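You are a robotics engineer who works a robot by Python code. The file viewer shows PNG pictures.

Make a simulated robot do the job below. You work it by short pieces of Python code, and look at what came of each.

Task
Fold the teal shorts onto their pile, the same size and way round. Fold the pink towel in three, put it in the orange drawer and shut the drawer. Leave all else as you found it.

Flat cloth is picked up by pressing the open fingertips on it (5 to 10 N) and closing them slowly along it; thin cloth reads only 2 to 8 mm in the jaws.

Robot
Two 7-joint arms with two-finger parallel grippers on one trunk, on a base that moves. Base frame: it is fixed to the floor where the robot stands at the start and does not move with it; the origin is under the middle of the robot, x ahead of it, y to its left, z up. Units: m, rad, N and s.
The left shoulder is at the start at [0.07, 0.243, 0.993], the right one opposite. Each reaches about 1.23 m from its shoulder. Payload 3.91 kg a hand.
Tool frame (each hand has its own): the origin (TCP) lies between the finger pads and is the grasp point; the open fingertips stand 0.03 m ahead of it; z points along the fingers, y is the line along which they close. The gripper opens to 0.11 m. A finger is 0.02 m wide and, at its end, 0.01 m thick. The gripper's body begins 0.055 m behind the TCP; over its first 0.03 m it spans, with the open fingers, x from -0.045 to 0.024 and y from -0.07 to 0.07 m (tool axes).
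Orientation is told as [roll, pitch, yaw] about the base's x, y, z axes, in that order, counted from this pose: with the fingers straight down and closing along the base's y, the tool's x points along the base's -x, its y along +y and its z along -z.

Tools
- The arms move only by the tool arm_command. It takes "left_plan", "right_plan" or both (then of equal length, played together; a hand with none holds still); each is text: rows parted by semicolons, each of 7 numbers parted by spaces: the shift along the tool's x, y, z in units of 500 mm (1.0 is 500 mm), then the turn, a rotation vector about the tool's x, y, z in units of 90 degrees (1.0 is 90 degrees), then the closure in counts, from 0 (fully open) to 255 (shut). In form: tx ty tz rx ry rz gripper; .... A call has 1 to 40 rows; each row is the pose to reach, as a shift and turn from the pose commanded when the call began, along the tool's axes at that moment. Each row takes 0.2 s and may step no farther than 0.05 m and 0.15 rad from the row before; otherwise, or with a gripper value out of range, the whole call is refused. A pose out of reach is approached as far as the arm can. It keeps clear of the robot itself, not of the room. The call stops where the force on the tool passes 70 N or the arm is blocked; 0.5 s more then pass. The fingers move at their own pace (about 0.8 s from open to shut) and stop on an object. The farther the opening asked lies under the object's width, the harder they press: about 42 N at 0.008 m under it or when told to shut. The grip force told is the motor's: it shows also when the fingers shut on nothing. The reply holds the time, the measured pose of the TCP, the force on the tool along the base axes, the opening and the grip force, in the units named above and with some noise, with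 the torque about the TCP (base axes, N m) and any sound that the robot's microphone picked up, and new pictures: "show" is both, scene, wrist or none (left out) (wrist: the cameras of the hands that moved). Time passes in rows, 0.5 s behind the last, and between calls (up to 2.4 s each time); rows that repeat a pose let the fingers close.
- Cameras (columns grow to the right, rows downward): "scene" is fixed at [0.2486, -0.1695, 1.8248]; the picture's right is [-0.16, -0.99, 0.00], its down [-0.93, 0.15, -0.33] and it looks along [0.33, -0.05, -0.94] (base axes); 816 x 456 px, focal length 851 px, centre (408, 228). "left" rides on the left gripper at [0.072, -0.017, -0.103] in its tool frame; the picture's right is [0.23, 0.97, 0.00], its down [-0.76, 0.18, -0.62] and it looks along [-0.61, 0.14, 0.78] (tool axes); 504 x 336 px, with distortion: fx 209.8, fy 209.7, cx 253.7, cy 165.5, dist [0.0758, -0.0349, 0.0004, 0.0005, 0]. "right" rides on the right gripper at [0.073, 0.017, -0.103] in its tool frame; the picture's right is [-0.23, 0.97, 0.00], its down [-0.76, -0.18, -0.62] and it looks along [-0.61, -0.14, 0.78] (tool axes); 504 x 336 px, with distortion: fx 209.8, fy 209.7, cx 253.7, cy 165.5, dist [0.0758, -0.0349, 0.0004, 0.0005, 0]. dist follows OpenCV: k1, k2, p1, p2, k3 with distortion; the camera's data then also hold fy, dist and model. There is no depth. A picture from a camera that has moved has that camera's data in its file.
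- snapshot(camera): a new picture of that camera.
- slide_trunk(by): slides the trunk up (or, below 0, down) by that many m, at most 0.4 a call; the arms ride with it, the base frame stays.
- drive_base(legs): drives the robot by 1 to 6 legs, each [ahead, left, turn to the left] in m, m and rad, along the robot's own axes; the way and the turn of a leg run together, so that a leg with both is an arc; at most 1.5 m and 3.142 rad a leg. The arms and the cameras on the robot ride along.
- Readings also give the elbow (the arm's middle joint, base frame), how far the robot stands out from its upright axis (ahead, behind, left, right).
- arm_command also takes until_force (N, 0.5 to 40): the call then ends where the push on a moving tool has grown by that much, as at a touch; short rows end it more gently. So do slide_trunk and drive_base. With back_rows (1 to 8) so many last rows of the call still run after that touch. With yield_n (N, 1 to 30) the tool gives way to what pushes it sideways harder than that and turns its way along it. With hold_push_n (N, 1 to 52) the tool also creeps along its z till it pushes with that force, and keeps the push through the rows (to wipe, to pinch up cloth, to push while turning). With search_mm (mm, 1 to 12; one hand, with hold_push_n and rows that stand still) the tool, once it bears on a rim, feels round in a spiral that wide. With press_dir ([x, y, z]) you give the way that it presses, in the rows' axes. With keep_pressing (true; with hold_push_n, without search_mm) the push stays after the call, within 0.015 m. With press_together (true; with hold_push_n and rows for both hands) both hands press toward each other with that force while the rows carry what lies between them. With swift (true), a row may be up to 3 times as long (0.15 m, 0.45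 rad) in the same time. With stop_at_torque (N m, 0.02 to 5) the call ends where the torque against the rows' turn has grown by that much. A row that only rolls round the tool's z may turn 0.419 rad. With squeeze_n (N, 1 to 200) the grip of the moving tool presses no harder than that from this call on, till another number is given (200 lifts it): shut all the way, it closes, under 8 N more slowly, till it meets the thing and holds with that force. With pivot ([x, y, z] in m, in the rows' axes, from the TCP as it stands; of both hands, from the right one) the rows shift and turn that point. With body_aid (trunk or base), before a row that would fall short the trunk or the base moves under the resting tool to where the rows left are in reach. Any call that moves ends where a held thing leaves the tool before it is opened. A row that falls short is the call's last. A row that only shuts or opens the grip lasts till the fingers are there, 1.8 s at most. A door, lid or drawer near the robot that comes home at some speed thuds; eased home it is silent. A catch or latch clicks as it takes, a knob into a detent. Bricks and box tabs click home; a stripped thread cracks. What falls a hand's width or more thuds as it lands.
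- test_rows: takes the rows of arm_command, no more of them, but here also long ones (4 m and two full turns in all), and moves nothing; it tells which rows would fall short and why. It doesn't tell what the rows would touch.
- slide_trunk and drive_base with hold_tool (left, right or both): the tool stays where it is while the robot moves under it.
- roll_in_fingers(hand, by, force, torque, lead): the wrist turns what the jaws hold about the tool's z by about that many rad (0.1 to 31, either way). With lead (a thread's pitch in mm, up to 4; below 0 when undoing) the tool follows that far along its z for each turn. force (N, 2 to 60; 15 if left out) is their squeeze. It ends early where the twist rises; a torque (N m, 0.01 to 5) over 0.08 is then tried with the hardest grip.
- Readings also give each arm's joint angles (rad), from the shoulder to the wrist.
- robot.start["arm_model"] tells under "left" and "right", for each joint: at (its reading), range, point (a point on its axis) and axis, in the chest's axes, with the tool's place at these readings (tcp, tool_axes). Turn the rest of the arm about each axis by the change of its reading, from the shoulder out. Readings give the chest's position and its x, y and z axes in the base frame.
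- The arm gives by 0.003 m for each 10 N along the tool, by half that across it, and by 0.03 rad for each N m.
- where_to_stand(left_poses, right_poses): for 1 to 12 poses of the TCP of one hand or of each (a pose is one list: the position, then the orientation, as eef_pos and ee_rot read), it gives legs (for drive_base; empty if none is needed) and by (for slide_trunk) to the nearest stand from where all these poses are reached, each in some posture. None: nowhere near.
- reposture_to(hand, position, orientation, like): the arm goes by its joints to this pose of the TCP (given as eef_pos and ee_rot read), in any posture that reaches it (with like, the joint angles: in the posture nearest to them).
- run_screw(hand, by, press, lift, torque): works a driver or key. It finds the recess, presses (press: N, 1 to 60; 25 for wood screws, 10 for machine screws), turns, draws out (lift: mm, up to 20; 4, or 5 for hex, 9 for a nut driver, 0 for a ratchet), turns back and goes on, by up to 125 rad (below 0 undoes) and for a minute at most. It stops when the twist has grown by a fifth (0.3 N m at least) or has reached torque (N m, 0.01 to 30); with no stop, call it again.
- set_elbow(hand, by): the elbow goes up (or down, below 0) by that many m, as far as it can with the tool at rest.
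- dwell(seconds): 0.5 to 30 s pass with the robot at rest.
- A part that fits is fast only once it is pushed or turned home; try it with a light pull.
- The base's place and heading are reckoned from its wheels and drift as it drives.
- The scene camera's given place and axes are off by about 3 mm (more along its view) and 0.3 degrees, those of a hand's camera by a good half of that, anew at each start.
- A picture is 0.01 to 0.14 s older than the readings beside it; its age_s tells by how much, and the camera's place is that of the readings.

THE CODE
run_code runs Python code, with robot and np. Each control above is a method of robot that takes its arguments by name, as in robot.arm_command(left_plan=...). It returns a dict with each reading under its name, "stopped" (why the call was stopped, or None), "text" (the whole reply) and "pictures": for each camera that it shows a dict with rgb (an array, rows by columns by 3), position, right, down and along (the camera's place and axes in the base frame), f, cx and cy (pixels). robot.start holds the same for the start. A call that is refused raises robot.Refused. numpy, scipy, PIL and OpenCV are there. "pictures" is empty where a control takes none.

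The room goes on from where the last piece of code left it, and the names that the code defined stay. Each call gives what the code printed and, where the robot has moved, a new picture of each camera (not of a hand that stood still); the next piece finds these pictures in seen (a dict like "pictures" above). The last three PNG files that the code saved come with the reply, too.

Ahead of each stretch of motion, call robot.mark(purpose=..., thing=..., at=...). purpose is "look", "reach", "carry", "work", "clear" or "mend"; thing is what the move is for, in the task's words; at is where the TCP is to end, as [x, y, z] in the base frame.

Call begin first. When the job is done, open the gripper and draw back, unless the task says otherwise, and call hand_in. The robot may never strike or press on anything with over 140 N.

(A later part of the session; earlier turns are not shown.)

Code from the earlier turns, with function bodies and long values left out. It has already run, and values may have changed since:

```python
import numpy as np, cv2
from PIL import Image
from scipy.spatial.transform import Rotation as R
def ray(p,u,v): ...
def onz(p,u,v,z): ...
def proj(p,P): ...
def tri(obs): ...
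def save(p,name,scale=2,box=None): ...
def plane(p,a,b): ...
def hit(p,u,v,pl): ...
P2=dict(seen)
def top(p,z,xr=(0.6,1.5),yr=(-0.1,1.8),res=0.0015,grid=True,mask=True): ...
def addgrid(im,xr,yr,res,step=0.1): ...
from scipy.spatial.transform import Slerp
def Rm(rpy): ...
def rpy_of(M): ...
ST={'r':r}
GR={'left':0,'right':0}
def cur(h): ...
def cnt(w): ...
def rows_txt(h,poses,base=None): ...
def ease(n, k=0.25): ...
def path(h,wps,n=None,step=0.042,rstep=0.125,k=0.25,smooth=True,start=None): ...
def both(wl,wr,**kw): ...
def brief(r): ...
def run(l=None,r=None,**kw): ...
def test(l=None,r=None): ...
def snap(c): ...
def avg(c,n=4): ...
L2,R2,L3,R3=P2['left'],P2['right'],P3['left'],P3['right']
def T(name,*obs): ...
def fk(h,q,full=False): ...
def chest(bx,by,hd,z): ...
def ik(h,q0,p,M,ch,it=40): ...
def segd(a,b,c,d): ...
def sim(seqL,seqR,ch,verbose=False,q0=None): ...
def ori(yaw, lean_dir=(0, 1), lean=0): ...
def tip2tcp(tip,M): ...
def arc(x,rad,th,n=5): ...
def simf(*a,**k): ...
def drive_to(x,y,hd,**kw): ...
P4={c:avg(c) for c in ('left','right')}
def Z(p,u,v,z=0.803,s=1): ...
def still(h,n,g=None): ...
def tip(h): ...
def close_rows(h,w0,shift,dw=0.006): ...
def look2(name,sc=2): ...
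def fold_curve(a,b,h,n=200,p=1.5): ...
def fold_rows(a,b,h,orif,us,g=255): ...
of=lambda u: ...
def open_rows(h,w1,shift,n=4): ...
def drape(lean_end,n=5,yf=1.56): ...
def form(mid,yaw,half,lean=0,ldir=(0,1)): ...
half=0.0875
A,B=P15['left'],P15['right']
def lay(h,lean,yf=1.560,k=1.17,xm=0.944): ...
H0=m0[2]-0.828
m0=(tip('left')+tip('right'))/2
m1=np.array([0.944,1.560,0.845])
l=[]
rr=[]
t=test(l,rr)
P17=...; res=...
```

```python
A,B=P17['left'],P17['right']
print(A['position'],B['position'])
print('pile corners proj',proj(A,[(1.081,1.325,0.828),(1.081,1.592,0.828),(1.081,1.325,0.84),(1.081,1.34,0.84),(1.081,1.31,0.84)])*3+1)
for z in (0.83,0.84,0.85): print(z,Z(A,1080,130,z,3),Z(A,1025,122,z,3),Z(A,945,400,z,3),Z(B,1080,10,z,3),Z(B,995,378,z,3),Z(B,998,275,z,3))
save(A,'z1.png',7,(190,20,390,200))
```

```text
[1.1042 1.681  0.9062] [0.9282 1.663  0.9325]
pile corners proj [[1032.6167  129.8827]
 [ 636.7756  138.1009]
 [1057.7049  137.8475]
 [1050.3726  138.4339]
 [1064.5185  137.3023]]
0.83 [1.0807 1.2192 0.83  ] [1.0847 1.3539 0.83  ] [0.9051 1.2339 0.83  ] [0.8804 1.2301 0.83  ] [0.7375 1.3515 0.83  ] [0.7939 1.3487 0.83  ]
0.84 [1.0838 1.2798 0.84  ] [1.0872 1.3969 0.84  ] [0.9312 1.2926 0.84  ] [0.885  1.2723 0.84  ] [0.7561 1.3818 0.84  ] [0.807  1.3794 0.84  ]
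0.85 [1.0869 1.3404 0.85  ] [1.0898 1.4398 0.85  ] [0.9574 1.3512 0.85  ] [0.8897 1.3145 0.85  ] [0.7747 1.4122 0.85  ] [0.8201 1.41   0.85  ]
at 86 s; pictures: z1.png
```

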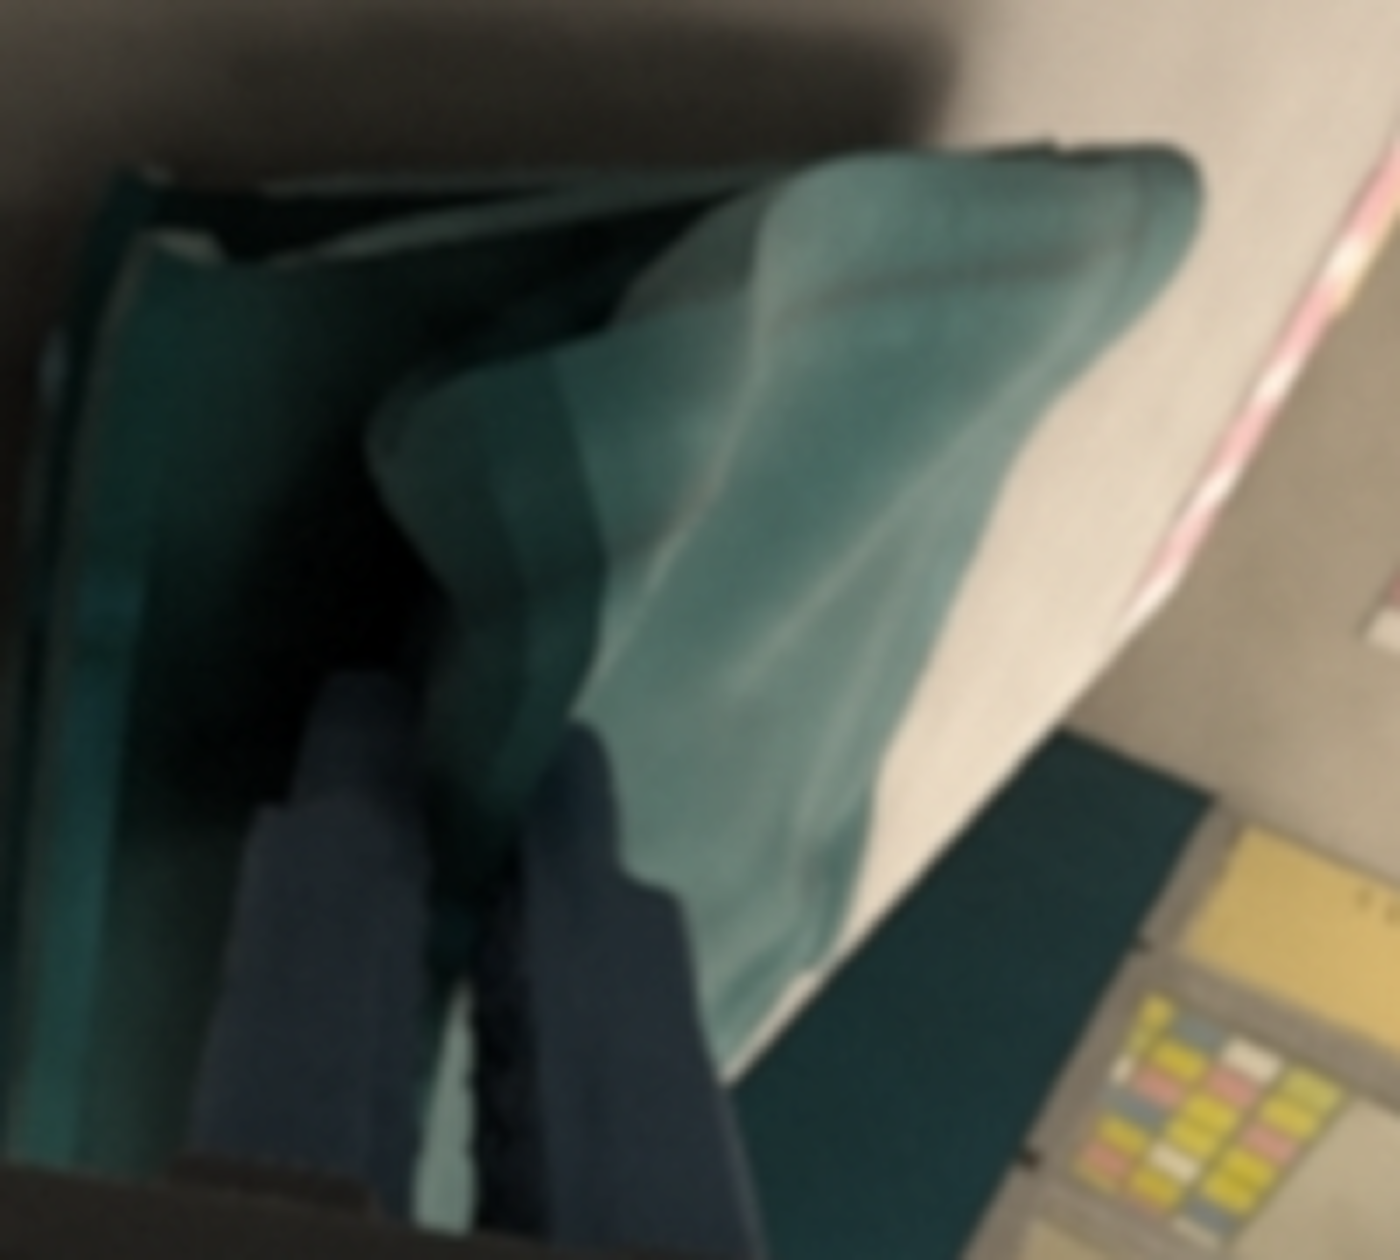

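```python
nup=np.array([0,-np.cos(0.98),np.sin(0.98)])
def rel(h,xe):
    rows=open_rows(h,0.032,nup*0.0125,n=2); p,M,g=rows[-1]; t0=p+0.03*M[:,2]
    M2=ori(-np.pi,(0,1),0.9); M3=ori(-np.pi,(0,1),0.25)
    rows+=[rows[-1]]
    rows+=path(h,[(tip2tcp(t0+[0,0.055,0.012],M),M,None)],n=4,start=rows[-1],k=0)
    rows+=path(h,[(tip2tcp(t0+[0,0.062,0.07],M2),M2,None),(tip2tcp((xe,1.53,1.08),M3),M3,cnt(0.075))],start=rows[-1])
    return rows
l=rel('left',1.06); rr=rel('right',0.86)
n=max(len(l),len(rr)); l+= [l[-1]]*(n-len(l)); rr+=[rr[-1]]*(n-len(rr))
t=test(l,rr)
if 'every row is in reach' in t['text']:
    robot.mark(purpose="clear", thing="teal shorts", at=[float(x) for x in l[-1][0]])
    res=run(l,rr); P18=look2('p18')
    a=top(P18['left'],0.84,(0.68,1.18),(1.22,1.70),0.0007); b=top(P18['right'],0.835,(0.68,1.18),(1.22,1.70),0.0007)
    Image.fromarray(np.hstack([a,b])).save('t18.png')
```

```text
every row is in reach
t 91.2 stopped None
  left [1.0588, 1.5337, 1.1084] [0.25, 0.0, 3.142] F [0.2, 0.4, 0.0] T [-0.06, 0.02, -0.02] w 0.075 gf 0.0 elb [0.984, 2.07, 1.4]
  right [0.8588, 1.5354, 1.1088] [0.25, 0.002, -3.142] F [0.4, -0.4, -0.4] T [0.04, 0.05, -0.01] w 0.0752 gf 0.1 elb [0.726, 1.122, 1.447]
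  > left joints allow a turn about the tool's z of: [1.222, -4.887]
  > right joints allow a turn about the tool's z of: [1.571, -4.363]
at 91 s; pictures: scene, right, left, p18_l.png, p18_r.png, t18.png
```

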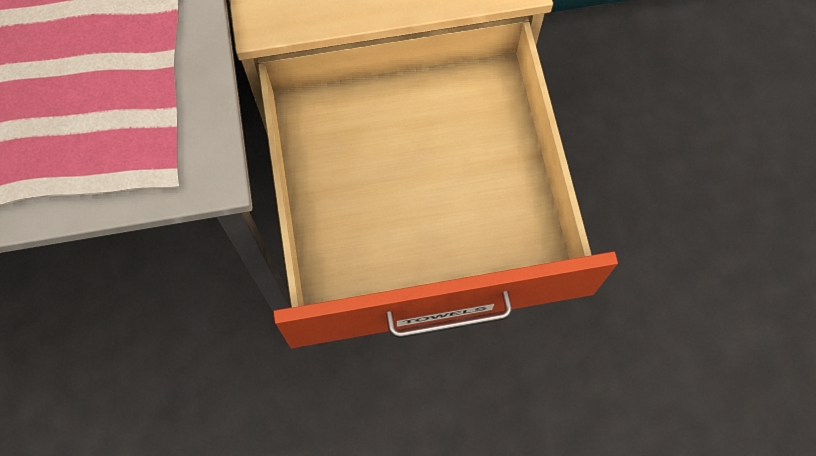

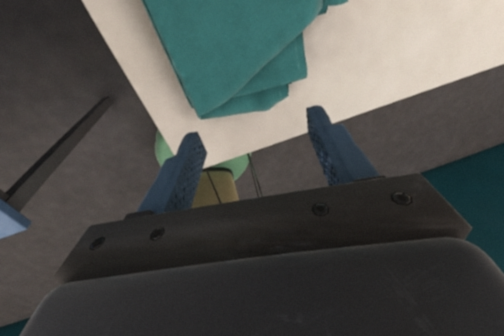

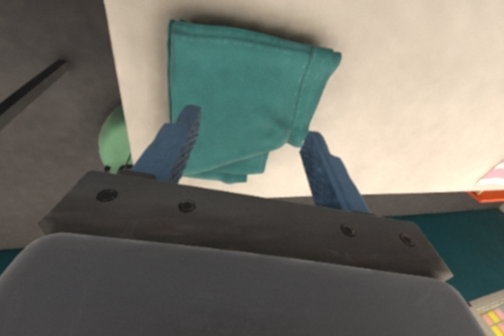

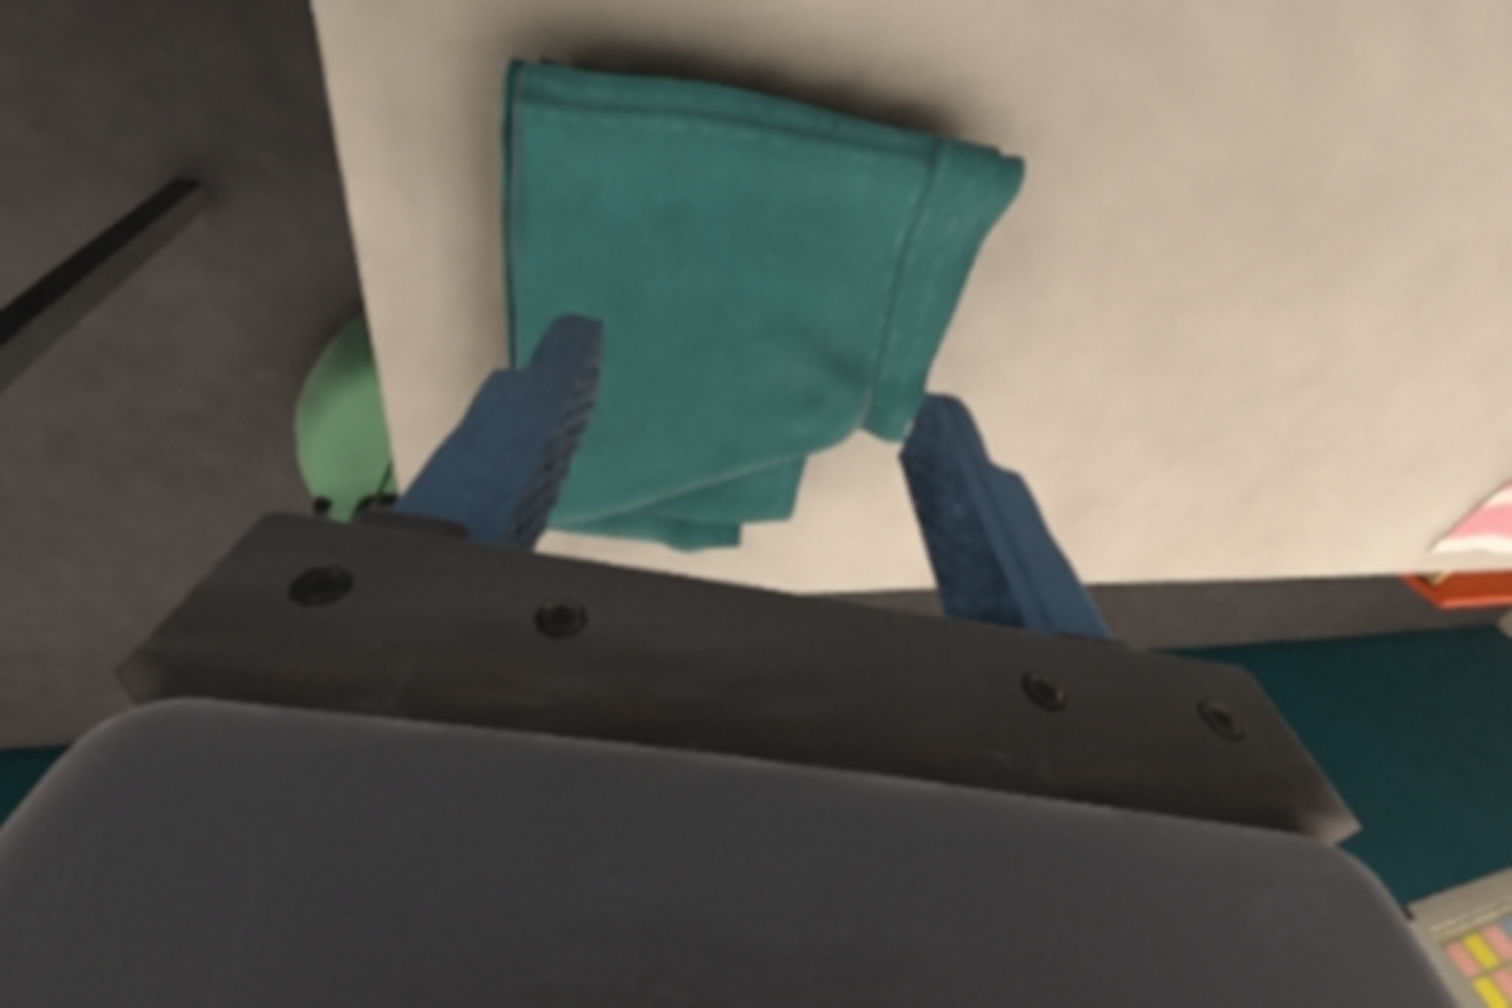

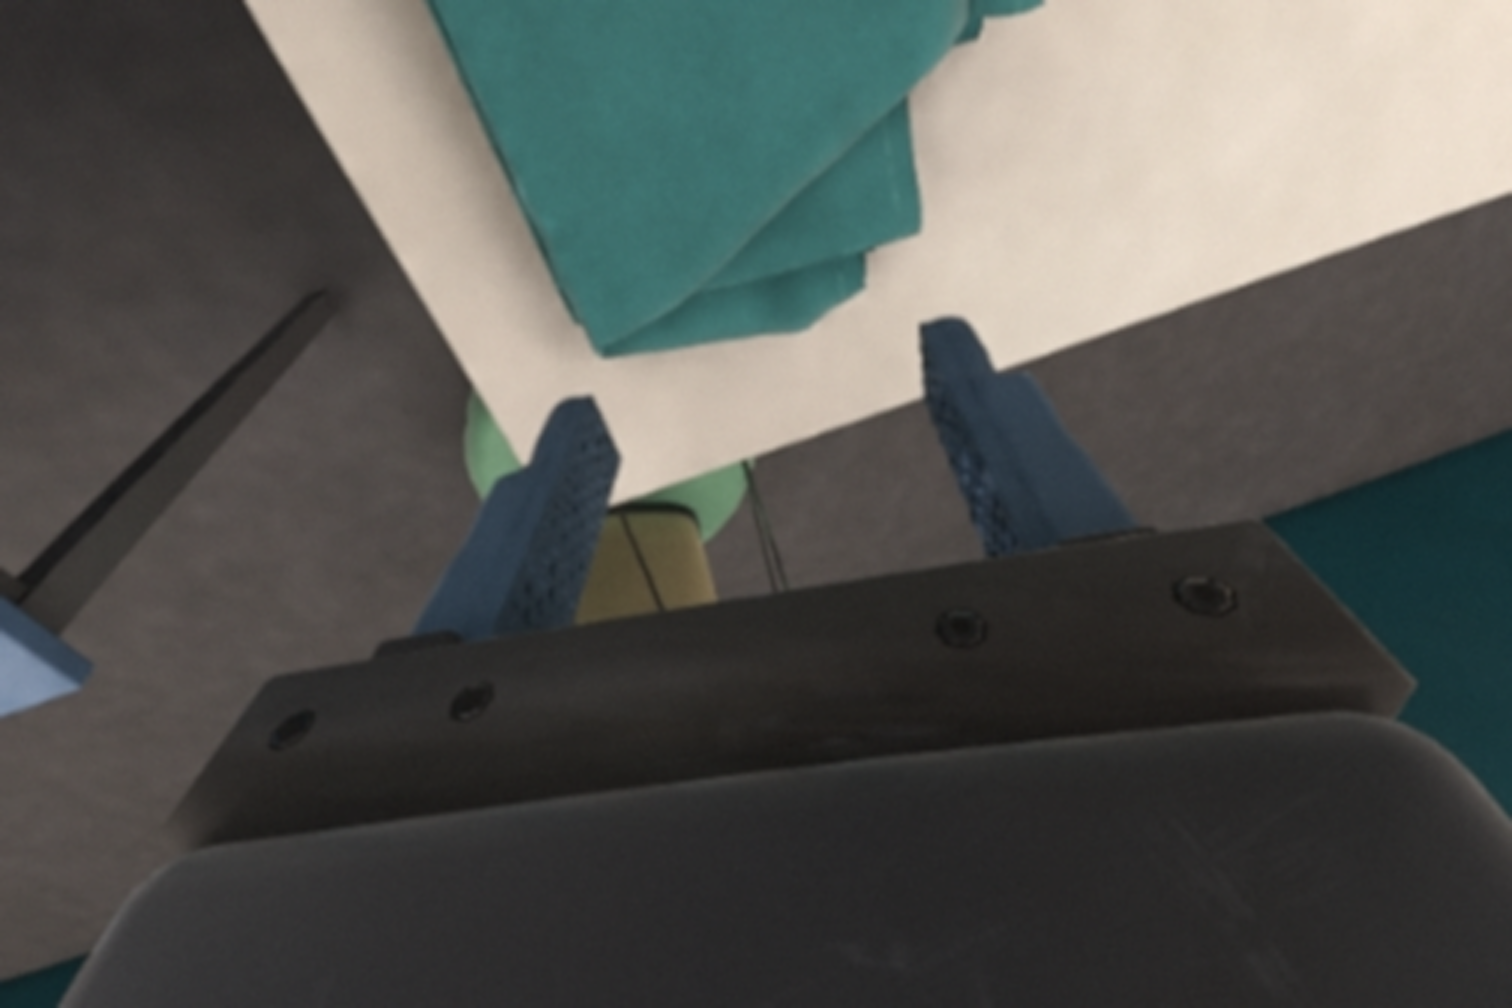

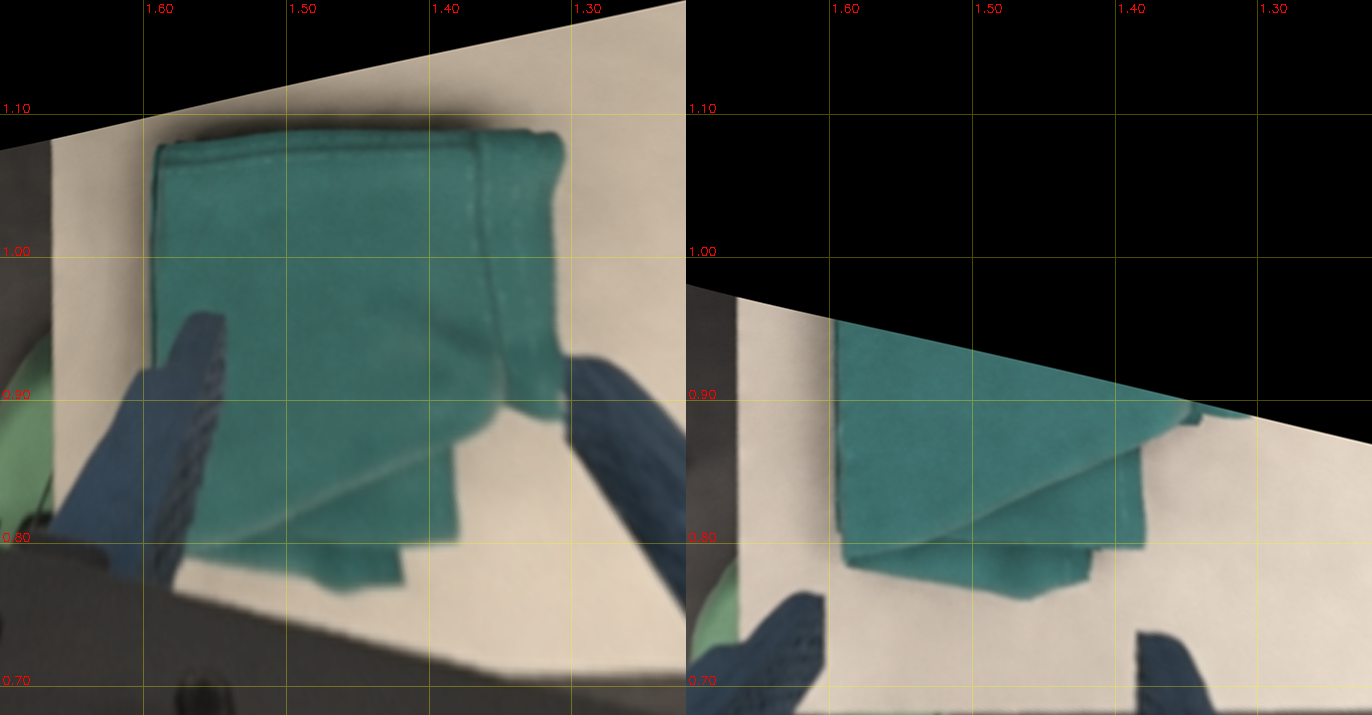

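```python
print(ST['r']['stands out'])
robot.mark(purpose="reach", thing="pink towel", at=[1.08,0.28,1.11])
res=drive_to(0.325,0.225,0.0)
P19={c:avg(c) for c in ('left','right','scene')}
save(P19['left'],'l19.png',3)
a=top(P19['left'],0.803,(0.6,1.35),(-0.1,0.5),0.001); b=top(P19['right'],0.803,(0.6,1.35),(-0.1,0.5),0.001)
Image.fromarray(np.hstack([a,b])).save('t19.png')
a=top(P2['scene'],0.803,(0.6,1.35),(-0.1,0.5),0.001); b=top(R2,0.803,(0.6,1.35),(-0.1,0.5),0.001)
Image.fromarray(np.hstack([a,b])).save('t19b.png')
```

```text
[0.83, 0.27, 0.66, 0.49]
t 98.8 stopped None
  left [1.063, 0.2958, 1.1084] [0.248, 0.0, -2.807] F [0.3, 0.4, 0.2] T [-0.05, 0.03, -0.01] w 0.075 gf 0.0 elb [0.815, 0.78, 1.4]
  right [0.8736, 0.231, 1.108] [0.25, 0.002, -2.806] F [0.3, 0.0, -0.2] T [-0.01, 0.04, -0.01] w 0.0752 gf 0.0 elb [0.884, -0.201, 1.447]
[0.3142, 0.2108, -0.005]
at 99 s; pictures: scene, right, left, l19.png, t19.png, t19b.png
```

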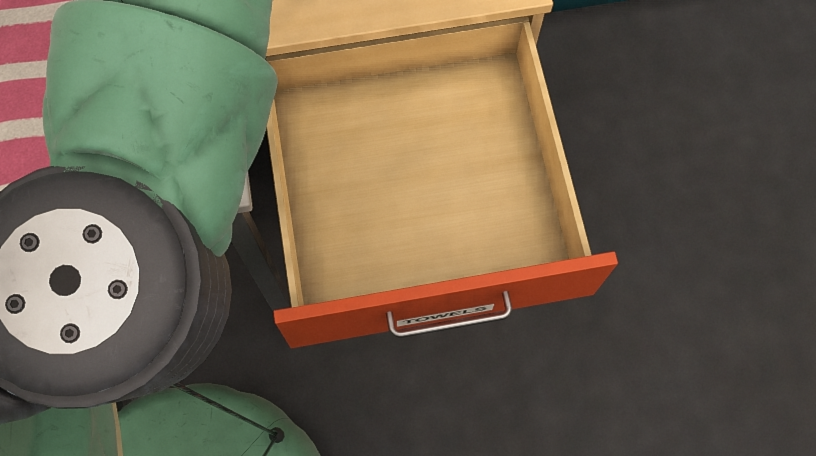

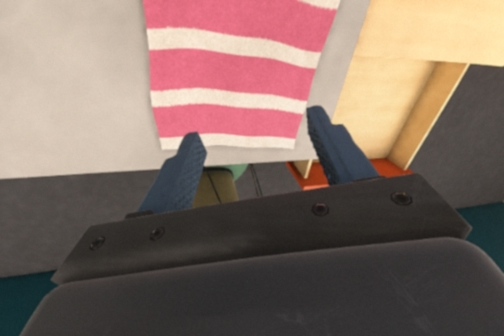

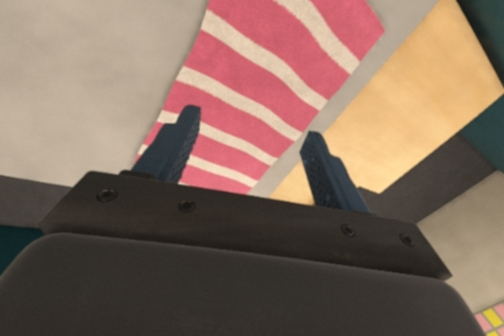

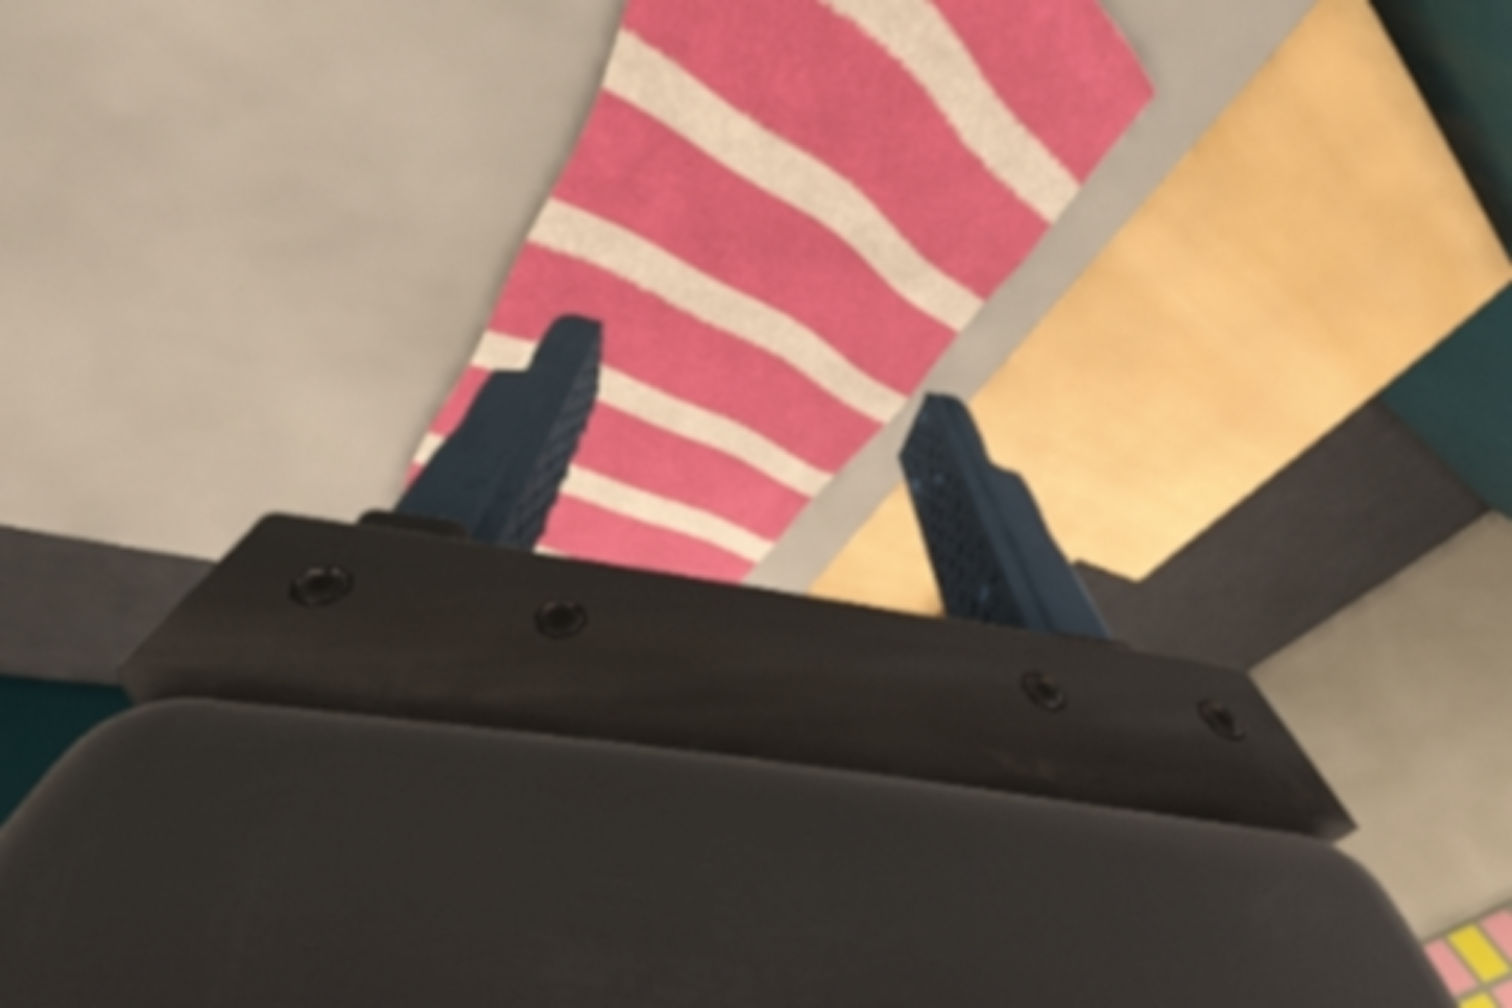

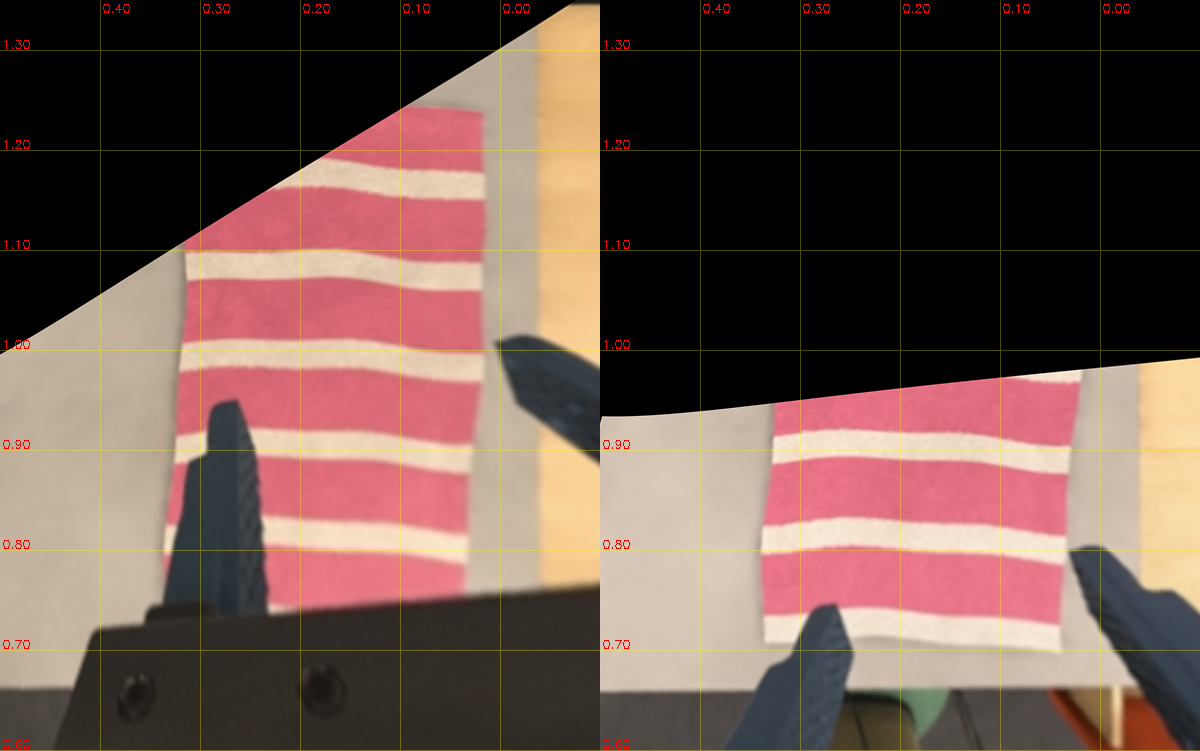

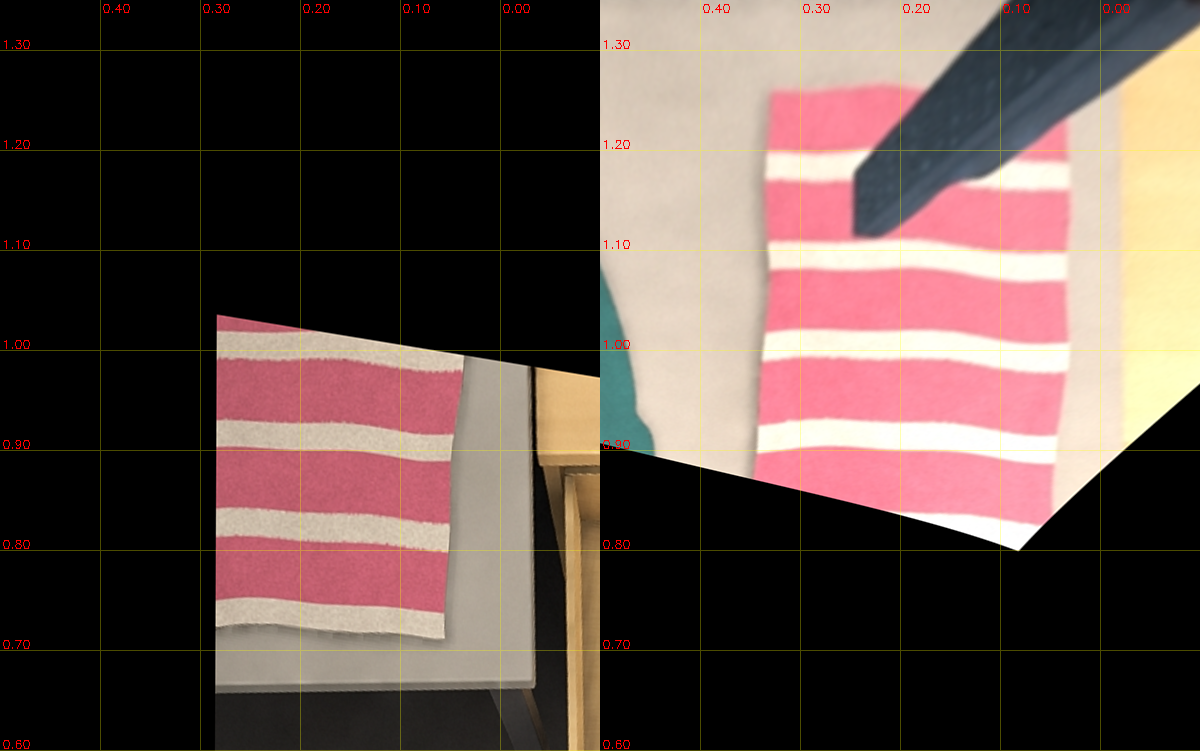

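```python
def form_path(mid1,yaw1,half1,g1,n,lean0=0,lean1=0,ldir=(0,1),via=None):
    tl,tr=tip('left'),tip('right'); mid0=(tl+tr)/2; d=tl-tr; half0=np.linalg.norm(d[:2])/2; a0=np.arctan2(d[1],d[0]); a1=yaw1+np.pi
    Ml,Mr=cur('left')[1],cur('right')[1]; M1=ori(yaw1,ldir,lean1)
    sl=Slerp([0,1],R.from_matrix([Ml,M1])); sr=Slerp([0,1],R.from_matrix([Mr,M1])); l=[];rr=[]
    for u in np.clip(ease(n),0,1):
        m=mid0+(np.array(mid1)-mid0)*u
        if via is not None: m=m+np.array(via)*4*u*(1-u)
        a=a0+(a1-a0)*u; hf=half0+(half1-half0)*u; v=hf*np.array([np.cos(a),np.sin(a),0])+np.array([0,0,d[2]/2*(1-u)])
        A_,B_=sl(u).as_matrix(),sr(u).as_matrix()
        l.append((tip2tcp(m+v,A_),A_,GR['left']+(g1-GR['left'])*u)); rr.append((tip2tcp(m-v,B_),B_,GR['right']+(g1-GR['right'])*u))
    return l,rr
YW=-np.pi/2-0.035
l,rr=form_path((1.215,0.166,0.88),YW,0.0875,cnt(0.045),14)
t=test(l,rr)
if 'every row is in reach' in t['text']:
    robot.mark(purpose="reach", thing="pink towel", at=[float(x) for x in l[-1][0]])
    res=run(l,rr); P20={c:avg(c) for c in ('left','right')}
    a=top(P20['left'],0.803,(1.0,1.35),(-0.05,0.37),0.0006); b=top(P20['right'],0.803,(1.0,1.35),(-0.05,0.37),0.0006)
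    Image.fromarray(np.hstack([a,b])).save('t20.png'); print(tip('left'),tip('right'),res['left_joint angles'],res['right_joint angles'])
```

```text
every row is in reach
t 102.9 stopped None
  left [1.2177, 0.2553, 0.91] [0.0, -0.002, -1.606] F [-0.2, 0.3, 0.4] T [-0.04, -0.02, -0.01] w 0.0439 gf 0.2 elb [0.903, 0.608, 1.303]
  right [1.212, 0.0803, 0.9107] [0.005, 0.003, -1.606] F [0.4, -0.3, -0.3] T [0.04, 0.05, 0.0] w 0.0442 gf 0.0 elb [0.874, -0.252, 1.301]
  > left joints allow a turn about the tool's z of: [2.269, -3.665]
  > right joints allow a turn about the tool's z of: [3.665, -2.269]
[1.2177 0.2552 0.88  ] [1.2122 0.0804 0.8807] [1.525, 0.353, -1.957, 1.295, 1.632, -1.164, -0.66] [1.518, 0.483, -1.936, 1.365, -1.548, 1.169, -0.653]
at 103 s; pictures: scene, right, left, t20.png
```

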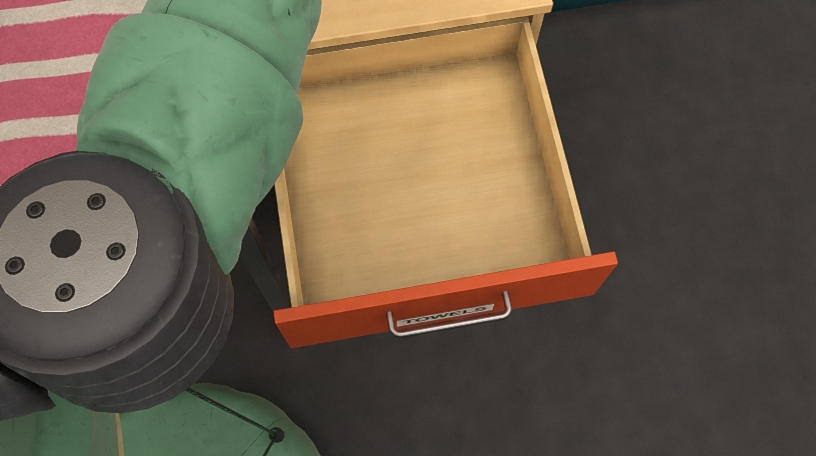

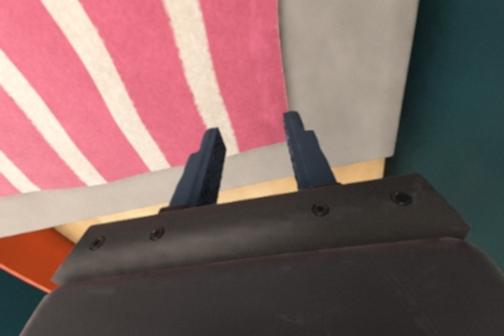

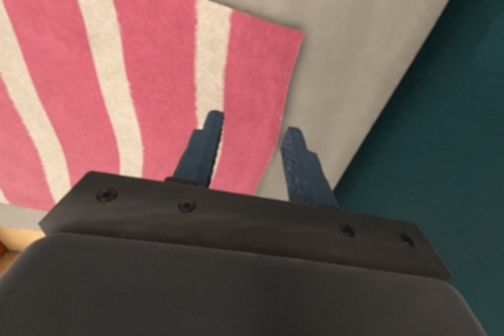

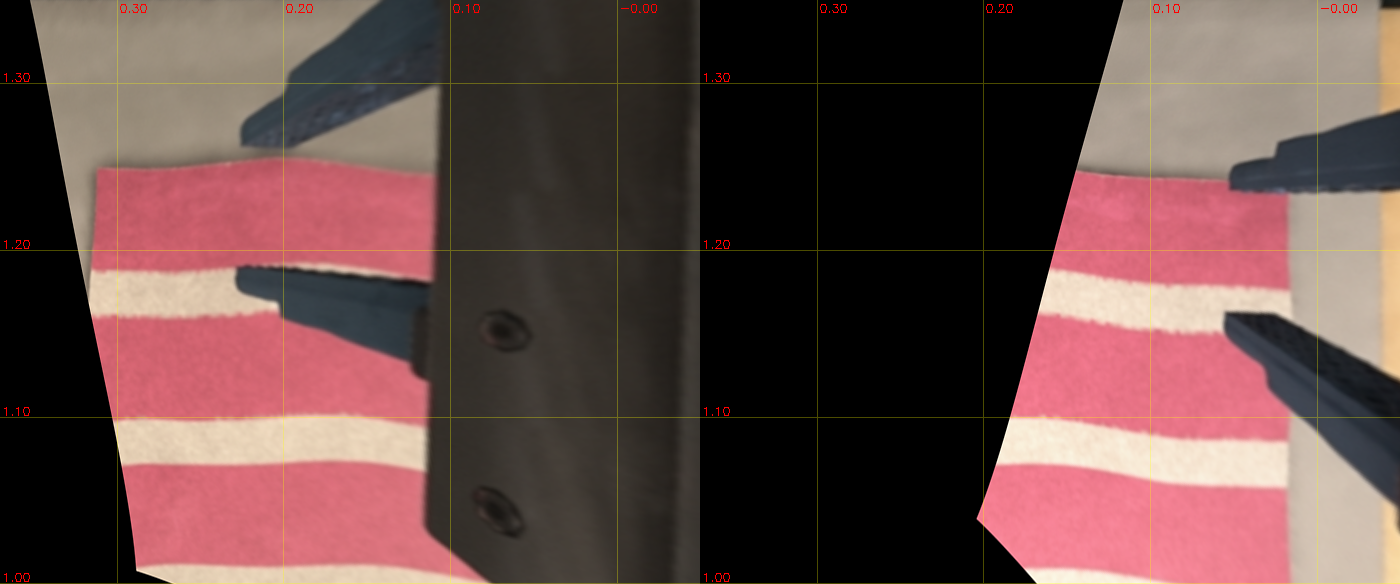

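```python
MY=ori(YW)
l,rr=both([(tip2tcp((1.220,0.253,0.807),MY),MY,None)],[(tip2tcp((1.211,0.078,0.807),MY),MY,None)],n=5)
robot.mark(purpose="reach", thing="pink towel", at=[float(x) for x in l[-1][0]])
res=run(l,rr); print(tip('left'),tip('right'))
if res['stopped'] is None:
    res=run(still('left',4),still('right',4),hold_push_n=7); print(tip('left'),tip('right'))
    if min(res['left_contact_force'][2],res['right_contact_force'][2])>4.5:
        res=run(close_rows('left',0.044,(-0.019,0,0),0.005),close_rows('right',0.044,(-0.019,0,0),0.005),hold_push_n=7)
        print(tip('left'),tip('right')); P21=look2('p21')
```

```text
t 104.3 stopped None
  left [1.2205, 0.2533, 0.8368] [0.0, -0.002, -1.606] F [0.1, -0.2, 0.4] T [0.03, 0.01, -0.02] w 0.0439 gf 0.0 elb [0.903, 0.586, 1.258]
  right [1.2107, 0.0781, 0.8362] [-0.003, -0.003, -1.604] F [0.3, -0.1, -0.1] T [0.01, 0.05, 0.0] w 0.0442 gf 0.1 elb [0.876, -0.234, 1.258]
  > left joints allow a turn about the tool's z of: [2.269, -3.665]
  > right joints allow a turn about the tool's z of: [3.665, -2.269]
[1.2205 0.2532 0.8068] [1.2106 0.078  0.8062]
t 105.4 stopped None
  left [1.2202, 0.2531, 0.8333] [0.002, -0.002, -1.608] F [1.7, -0.4, 6.0] T [-0.03, 0.07, 0.0] w 0.0439 gf 0.0 elb [0.903, 0.585, 1.254]
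  right [1.2107, 0.0782, 0.8336] [-0.002, -0.002, -1.606] F [-1.6, 0.3, 7.8] T [0.01, 0.12, 0.01] w 0.0439 gf 0.2 elb [0.876, -0.232, 1.256]
  > left joints allow a turn about the tool's z of: [2.269, -3.665]
  > right joints allow a turn about the tool's z of: [3.665, -2.269]
[1.2203 0.253  0.8033] [1.2106 0.0781 0.8036]
t 107.4 stopped None
  left [1.204, 0.2526, 0.8331] [0.005, 0.002, -1.604] F [2.3, 0.1, 7.9] T [0.0, 0.01, -0.01] w 0.0048 gf 10.7 elb [0.901, 0.594, 1.256]
  right [1.1944, 0.0783, 0.8341] [0.0, 0.003, -1.606] F [2.2, 1.2, 5.7] T [0.11, 0.07, -0.01] w 0.0064 gf 11.9 elb [0.872, -0.244, 1.258]
  > left joints allow a turn about the tool's z of: [2.269, -3.665]
  > right joints allow a turn about the tool's z of: [3.665, -2.269]
[1.2042 0.2527 0.8031] [1.1944 0.0784 0.8041]
at 107 s; pictures: scene, right, left, p21_l.png, p21_r.png
```

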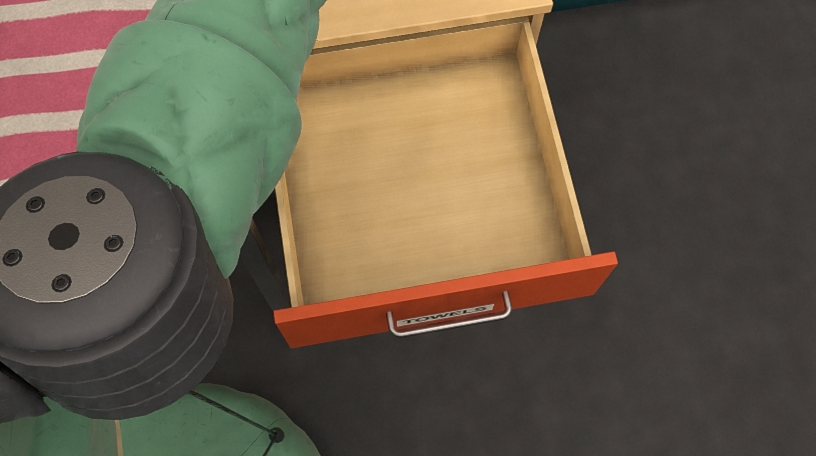

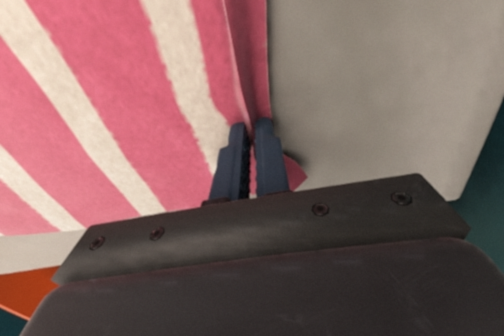

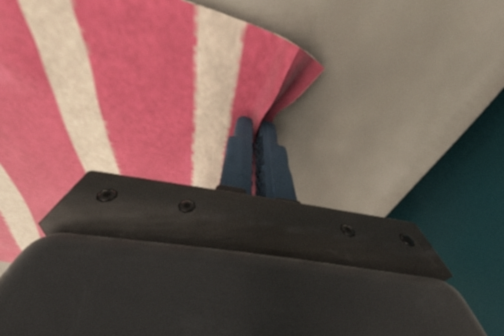

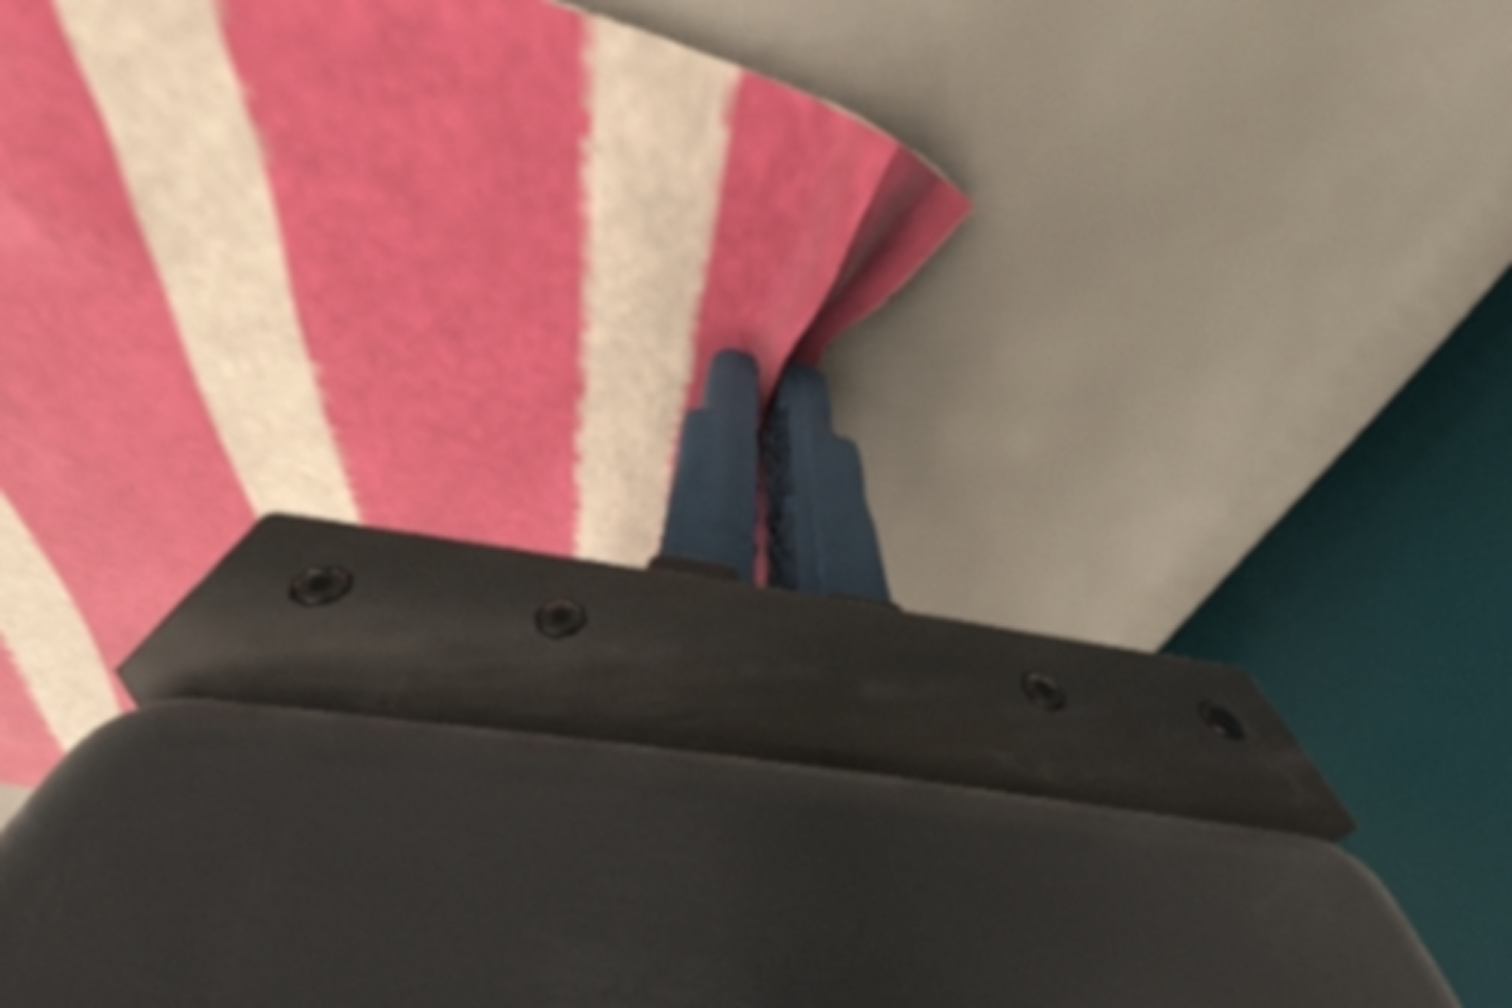

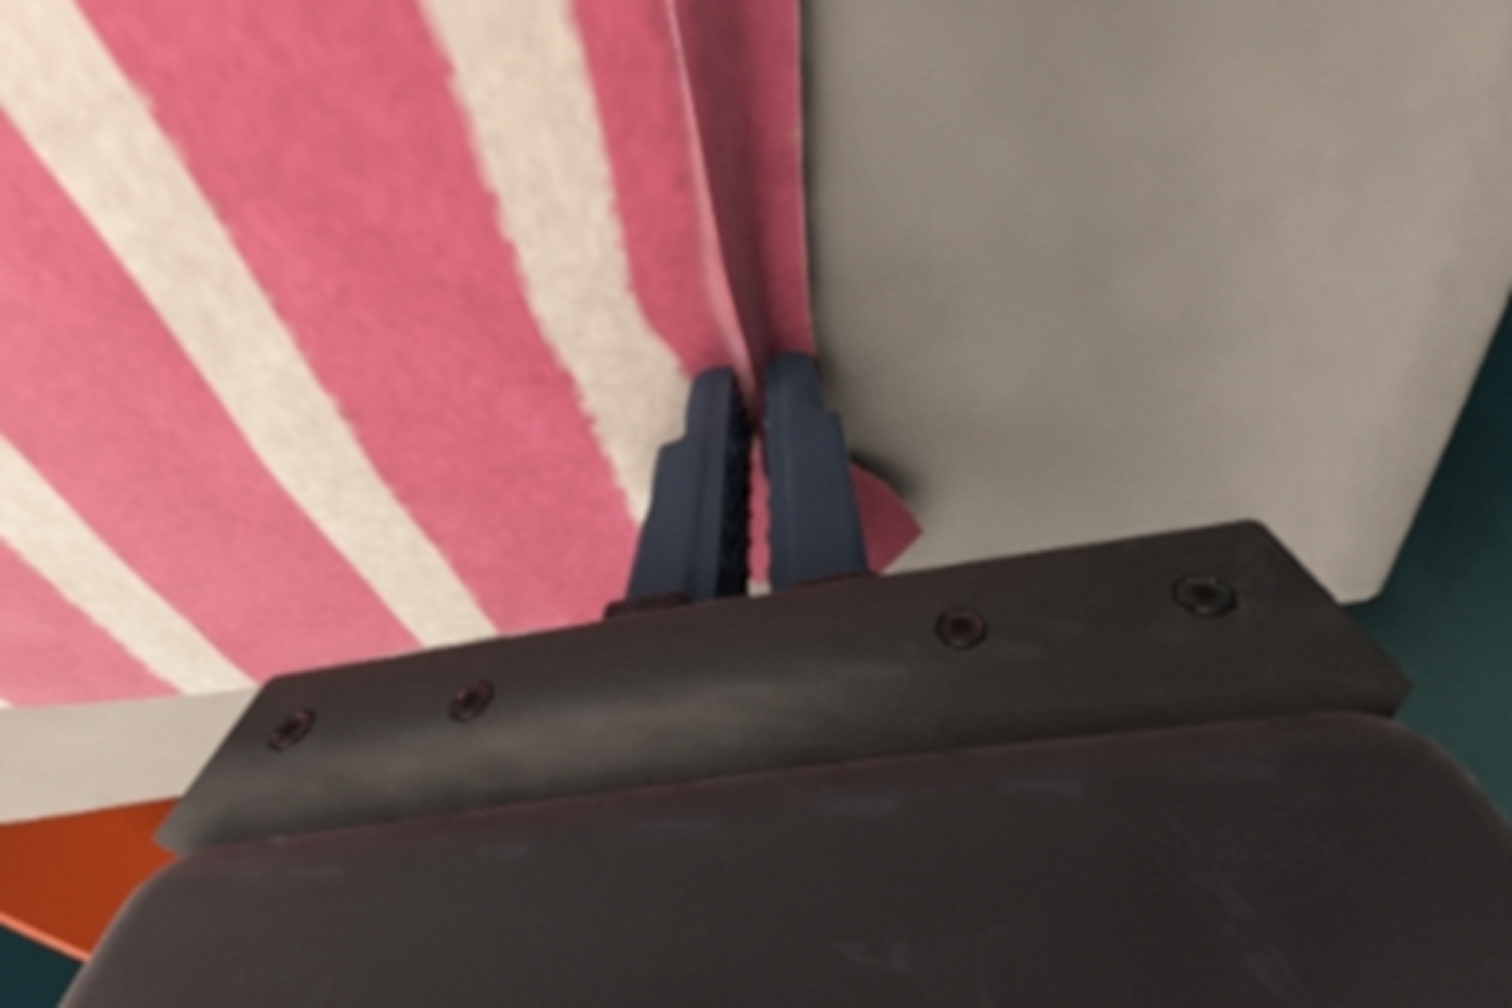

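```python
def refresh():
    res=robot.snapshot(camera='scene'); 
    if 'left_eef_pos' in res: ST['r']=res; brief(res)
    else: print(res['text'])
refresh()
def fold_rows(a,b,h,orif,us,g=255,p=1.35):
    P,t=fold_curve(a,b,h,p=p); out=[]
    for u in us:
        q=np.array([np.interp(u,t,P[:,i]) for i in range(3)]); M=orif(u); out.append((tip2tcp(q,M),M,g))
    return out
aL,aR=tip('left'),tip('right')
bL=np.array([0.974,0.263,0.816]); bR=np.array([0.965,0.0885,0.816])
us=ease(16,0.2)
l=fold_rows(aL,bL,0.105,lambda u:MY,us); rr=fold_rows(aR,bR,0.105,lambda u:MY,us)
t=test(l,rr)
if 'every row is in reach' in t['text'] and min(ST['r']['left_width'],ST['r']['right_width'])>0.0015:
    robot.mark(purpose="work", thing="pink towel", at=[float(x) for x in l[-1][0]])
    res=run(l,rr); print(tip('left'),tip('right')); P22=look2('p22')
    a=top(P22['left'],0.808,(0.8,1.15),(-0.03,0.37),0.0006); b=top(P22['right'],0.808,(0.8,1.15),(-0.03,0.37),0.0006)
    Image.fromarray(np.hstack([a,b])).save('t22.png')
```

```text
taken
every row is in reach
t 111.1 stopped None
  left [0.9723, 0.2637, 0.845] [-0.003, 0.002, -1.604] F [-0.3, 0.0, 2.9] T [-0.09, 0.0, -0.01] w 0.0048 gf 9.5 elb [0.87, 0.69, 1.287]
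  right [0.9632, 0.089, 0.8448] [-0.002, -0.004, -1.606] F [1.3, 0.5, 3.4] T [0.02, 0.02, -0.01] w 0.0041 gf 42.0 elb [0.826, -0.332, 1.279]
  > left joints allow a turn about the tool's z of: [2.793, -3.316]
  > right joints allow a turn about the tool's z of: [3.316, -2.793]
[0.9722 0.2638 0.815 ] [0.9631 0.0889 0.8148]
at 111 s; pictures: scene, right, left, p22_l.png, p22_r.png, t22.png
```

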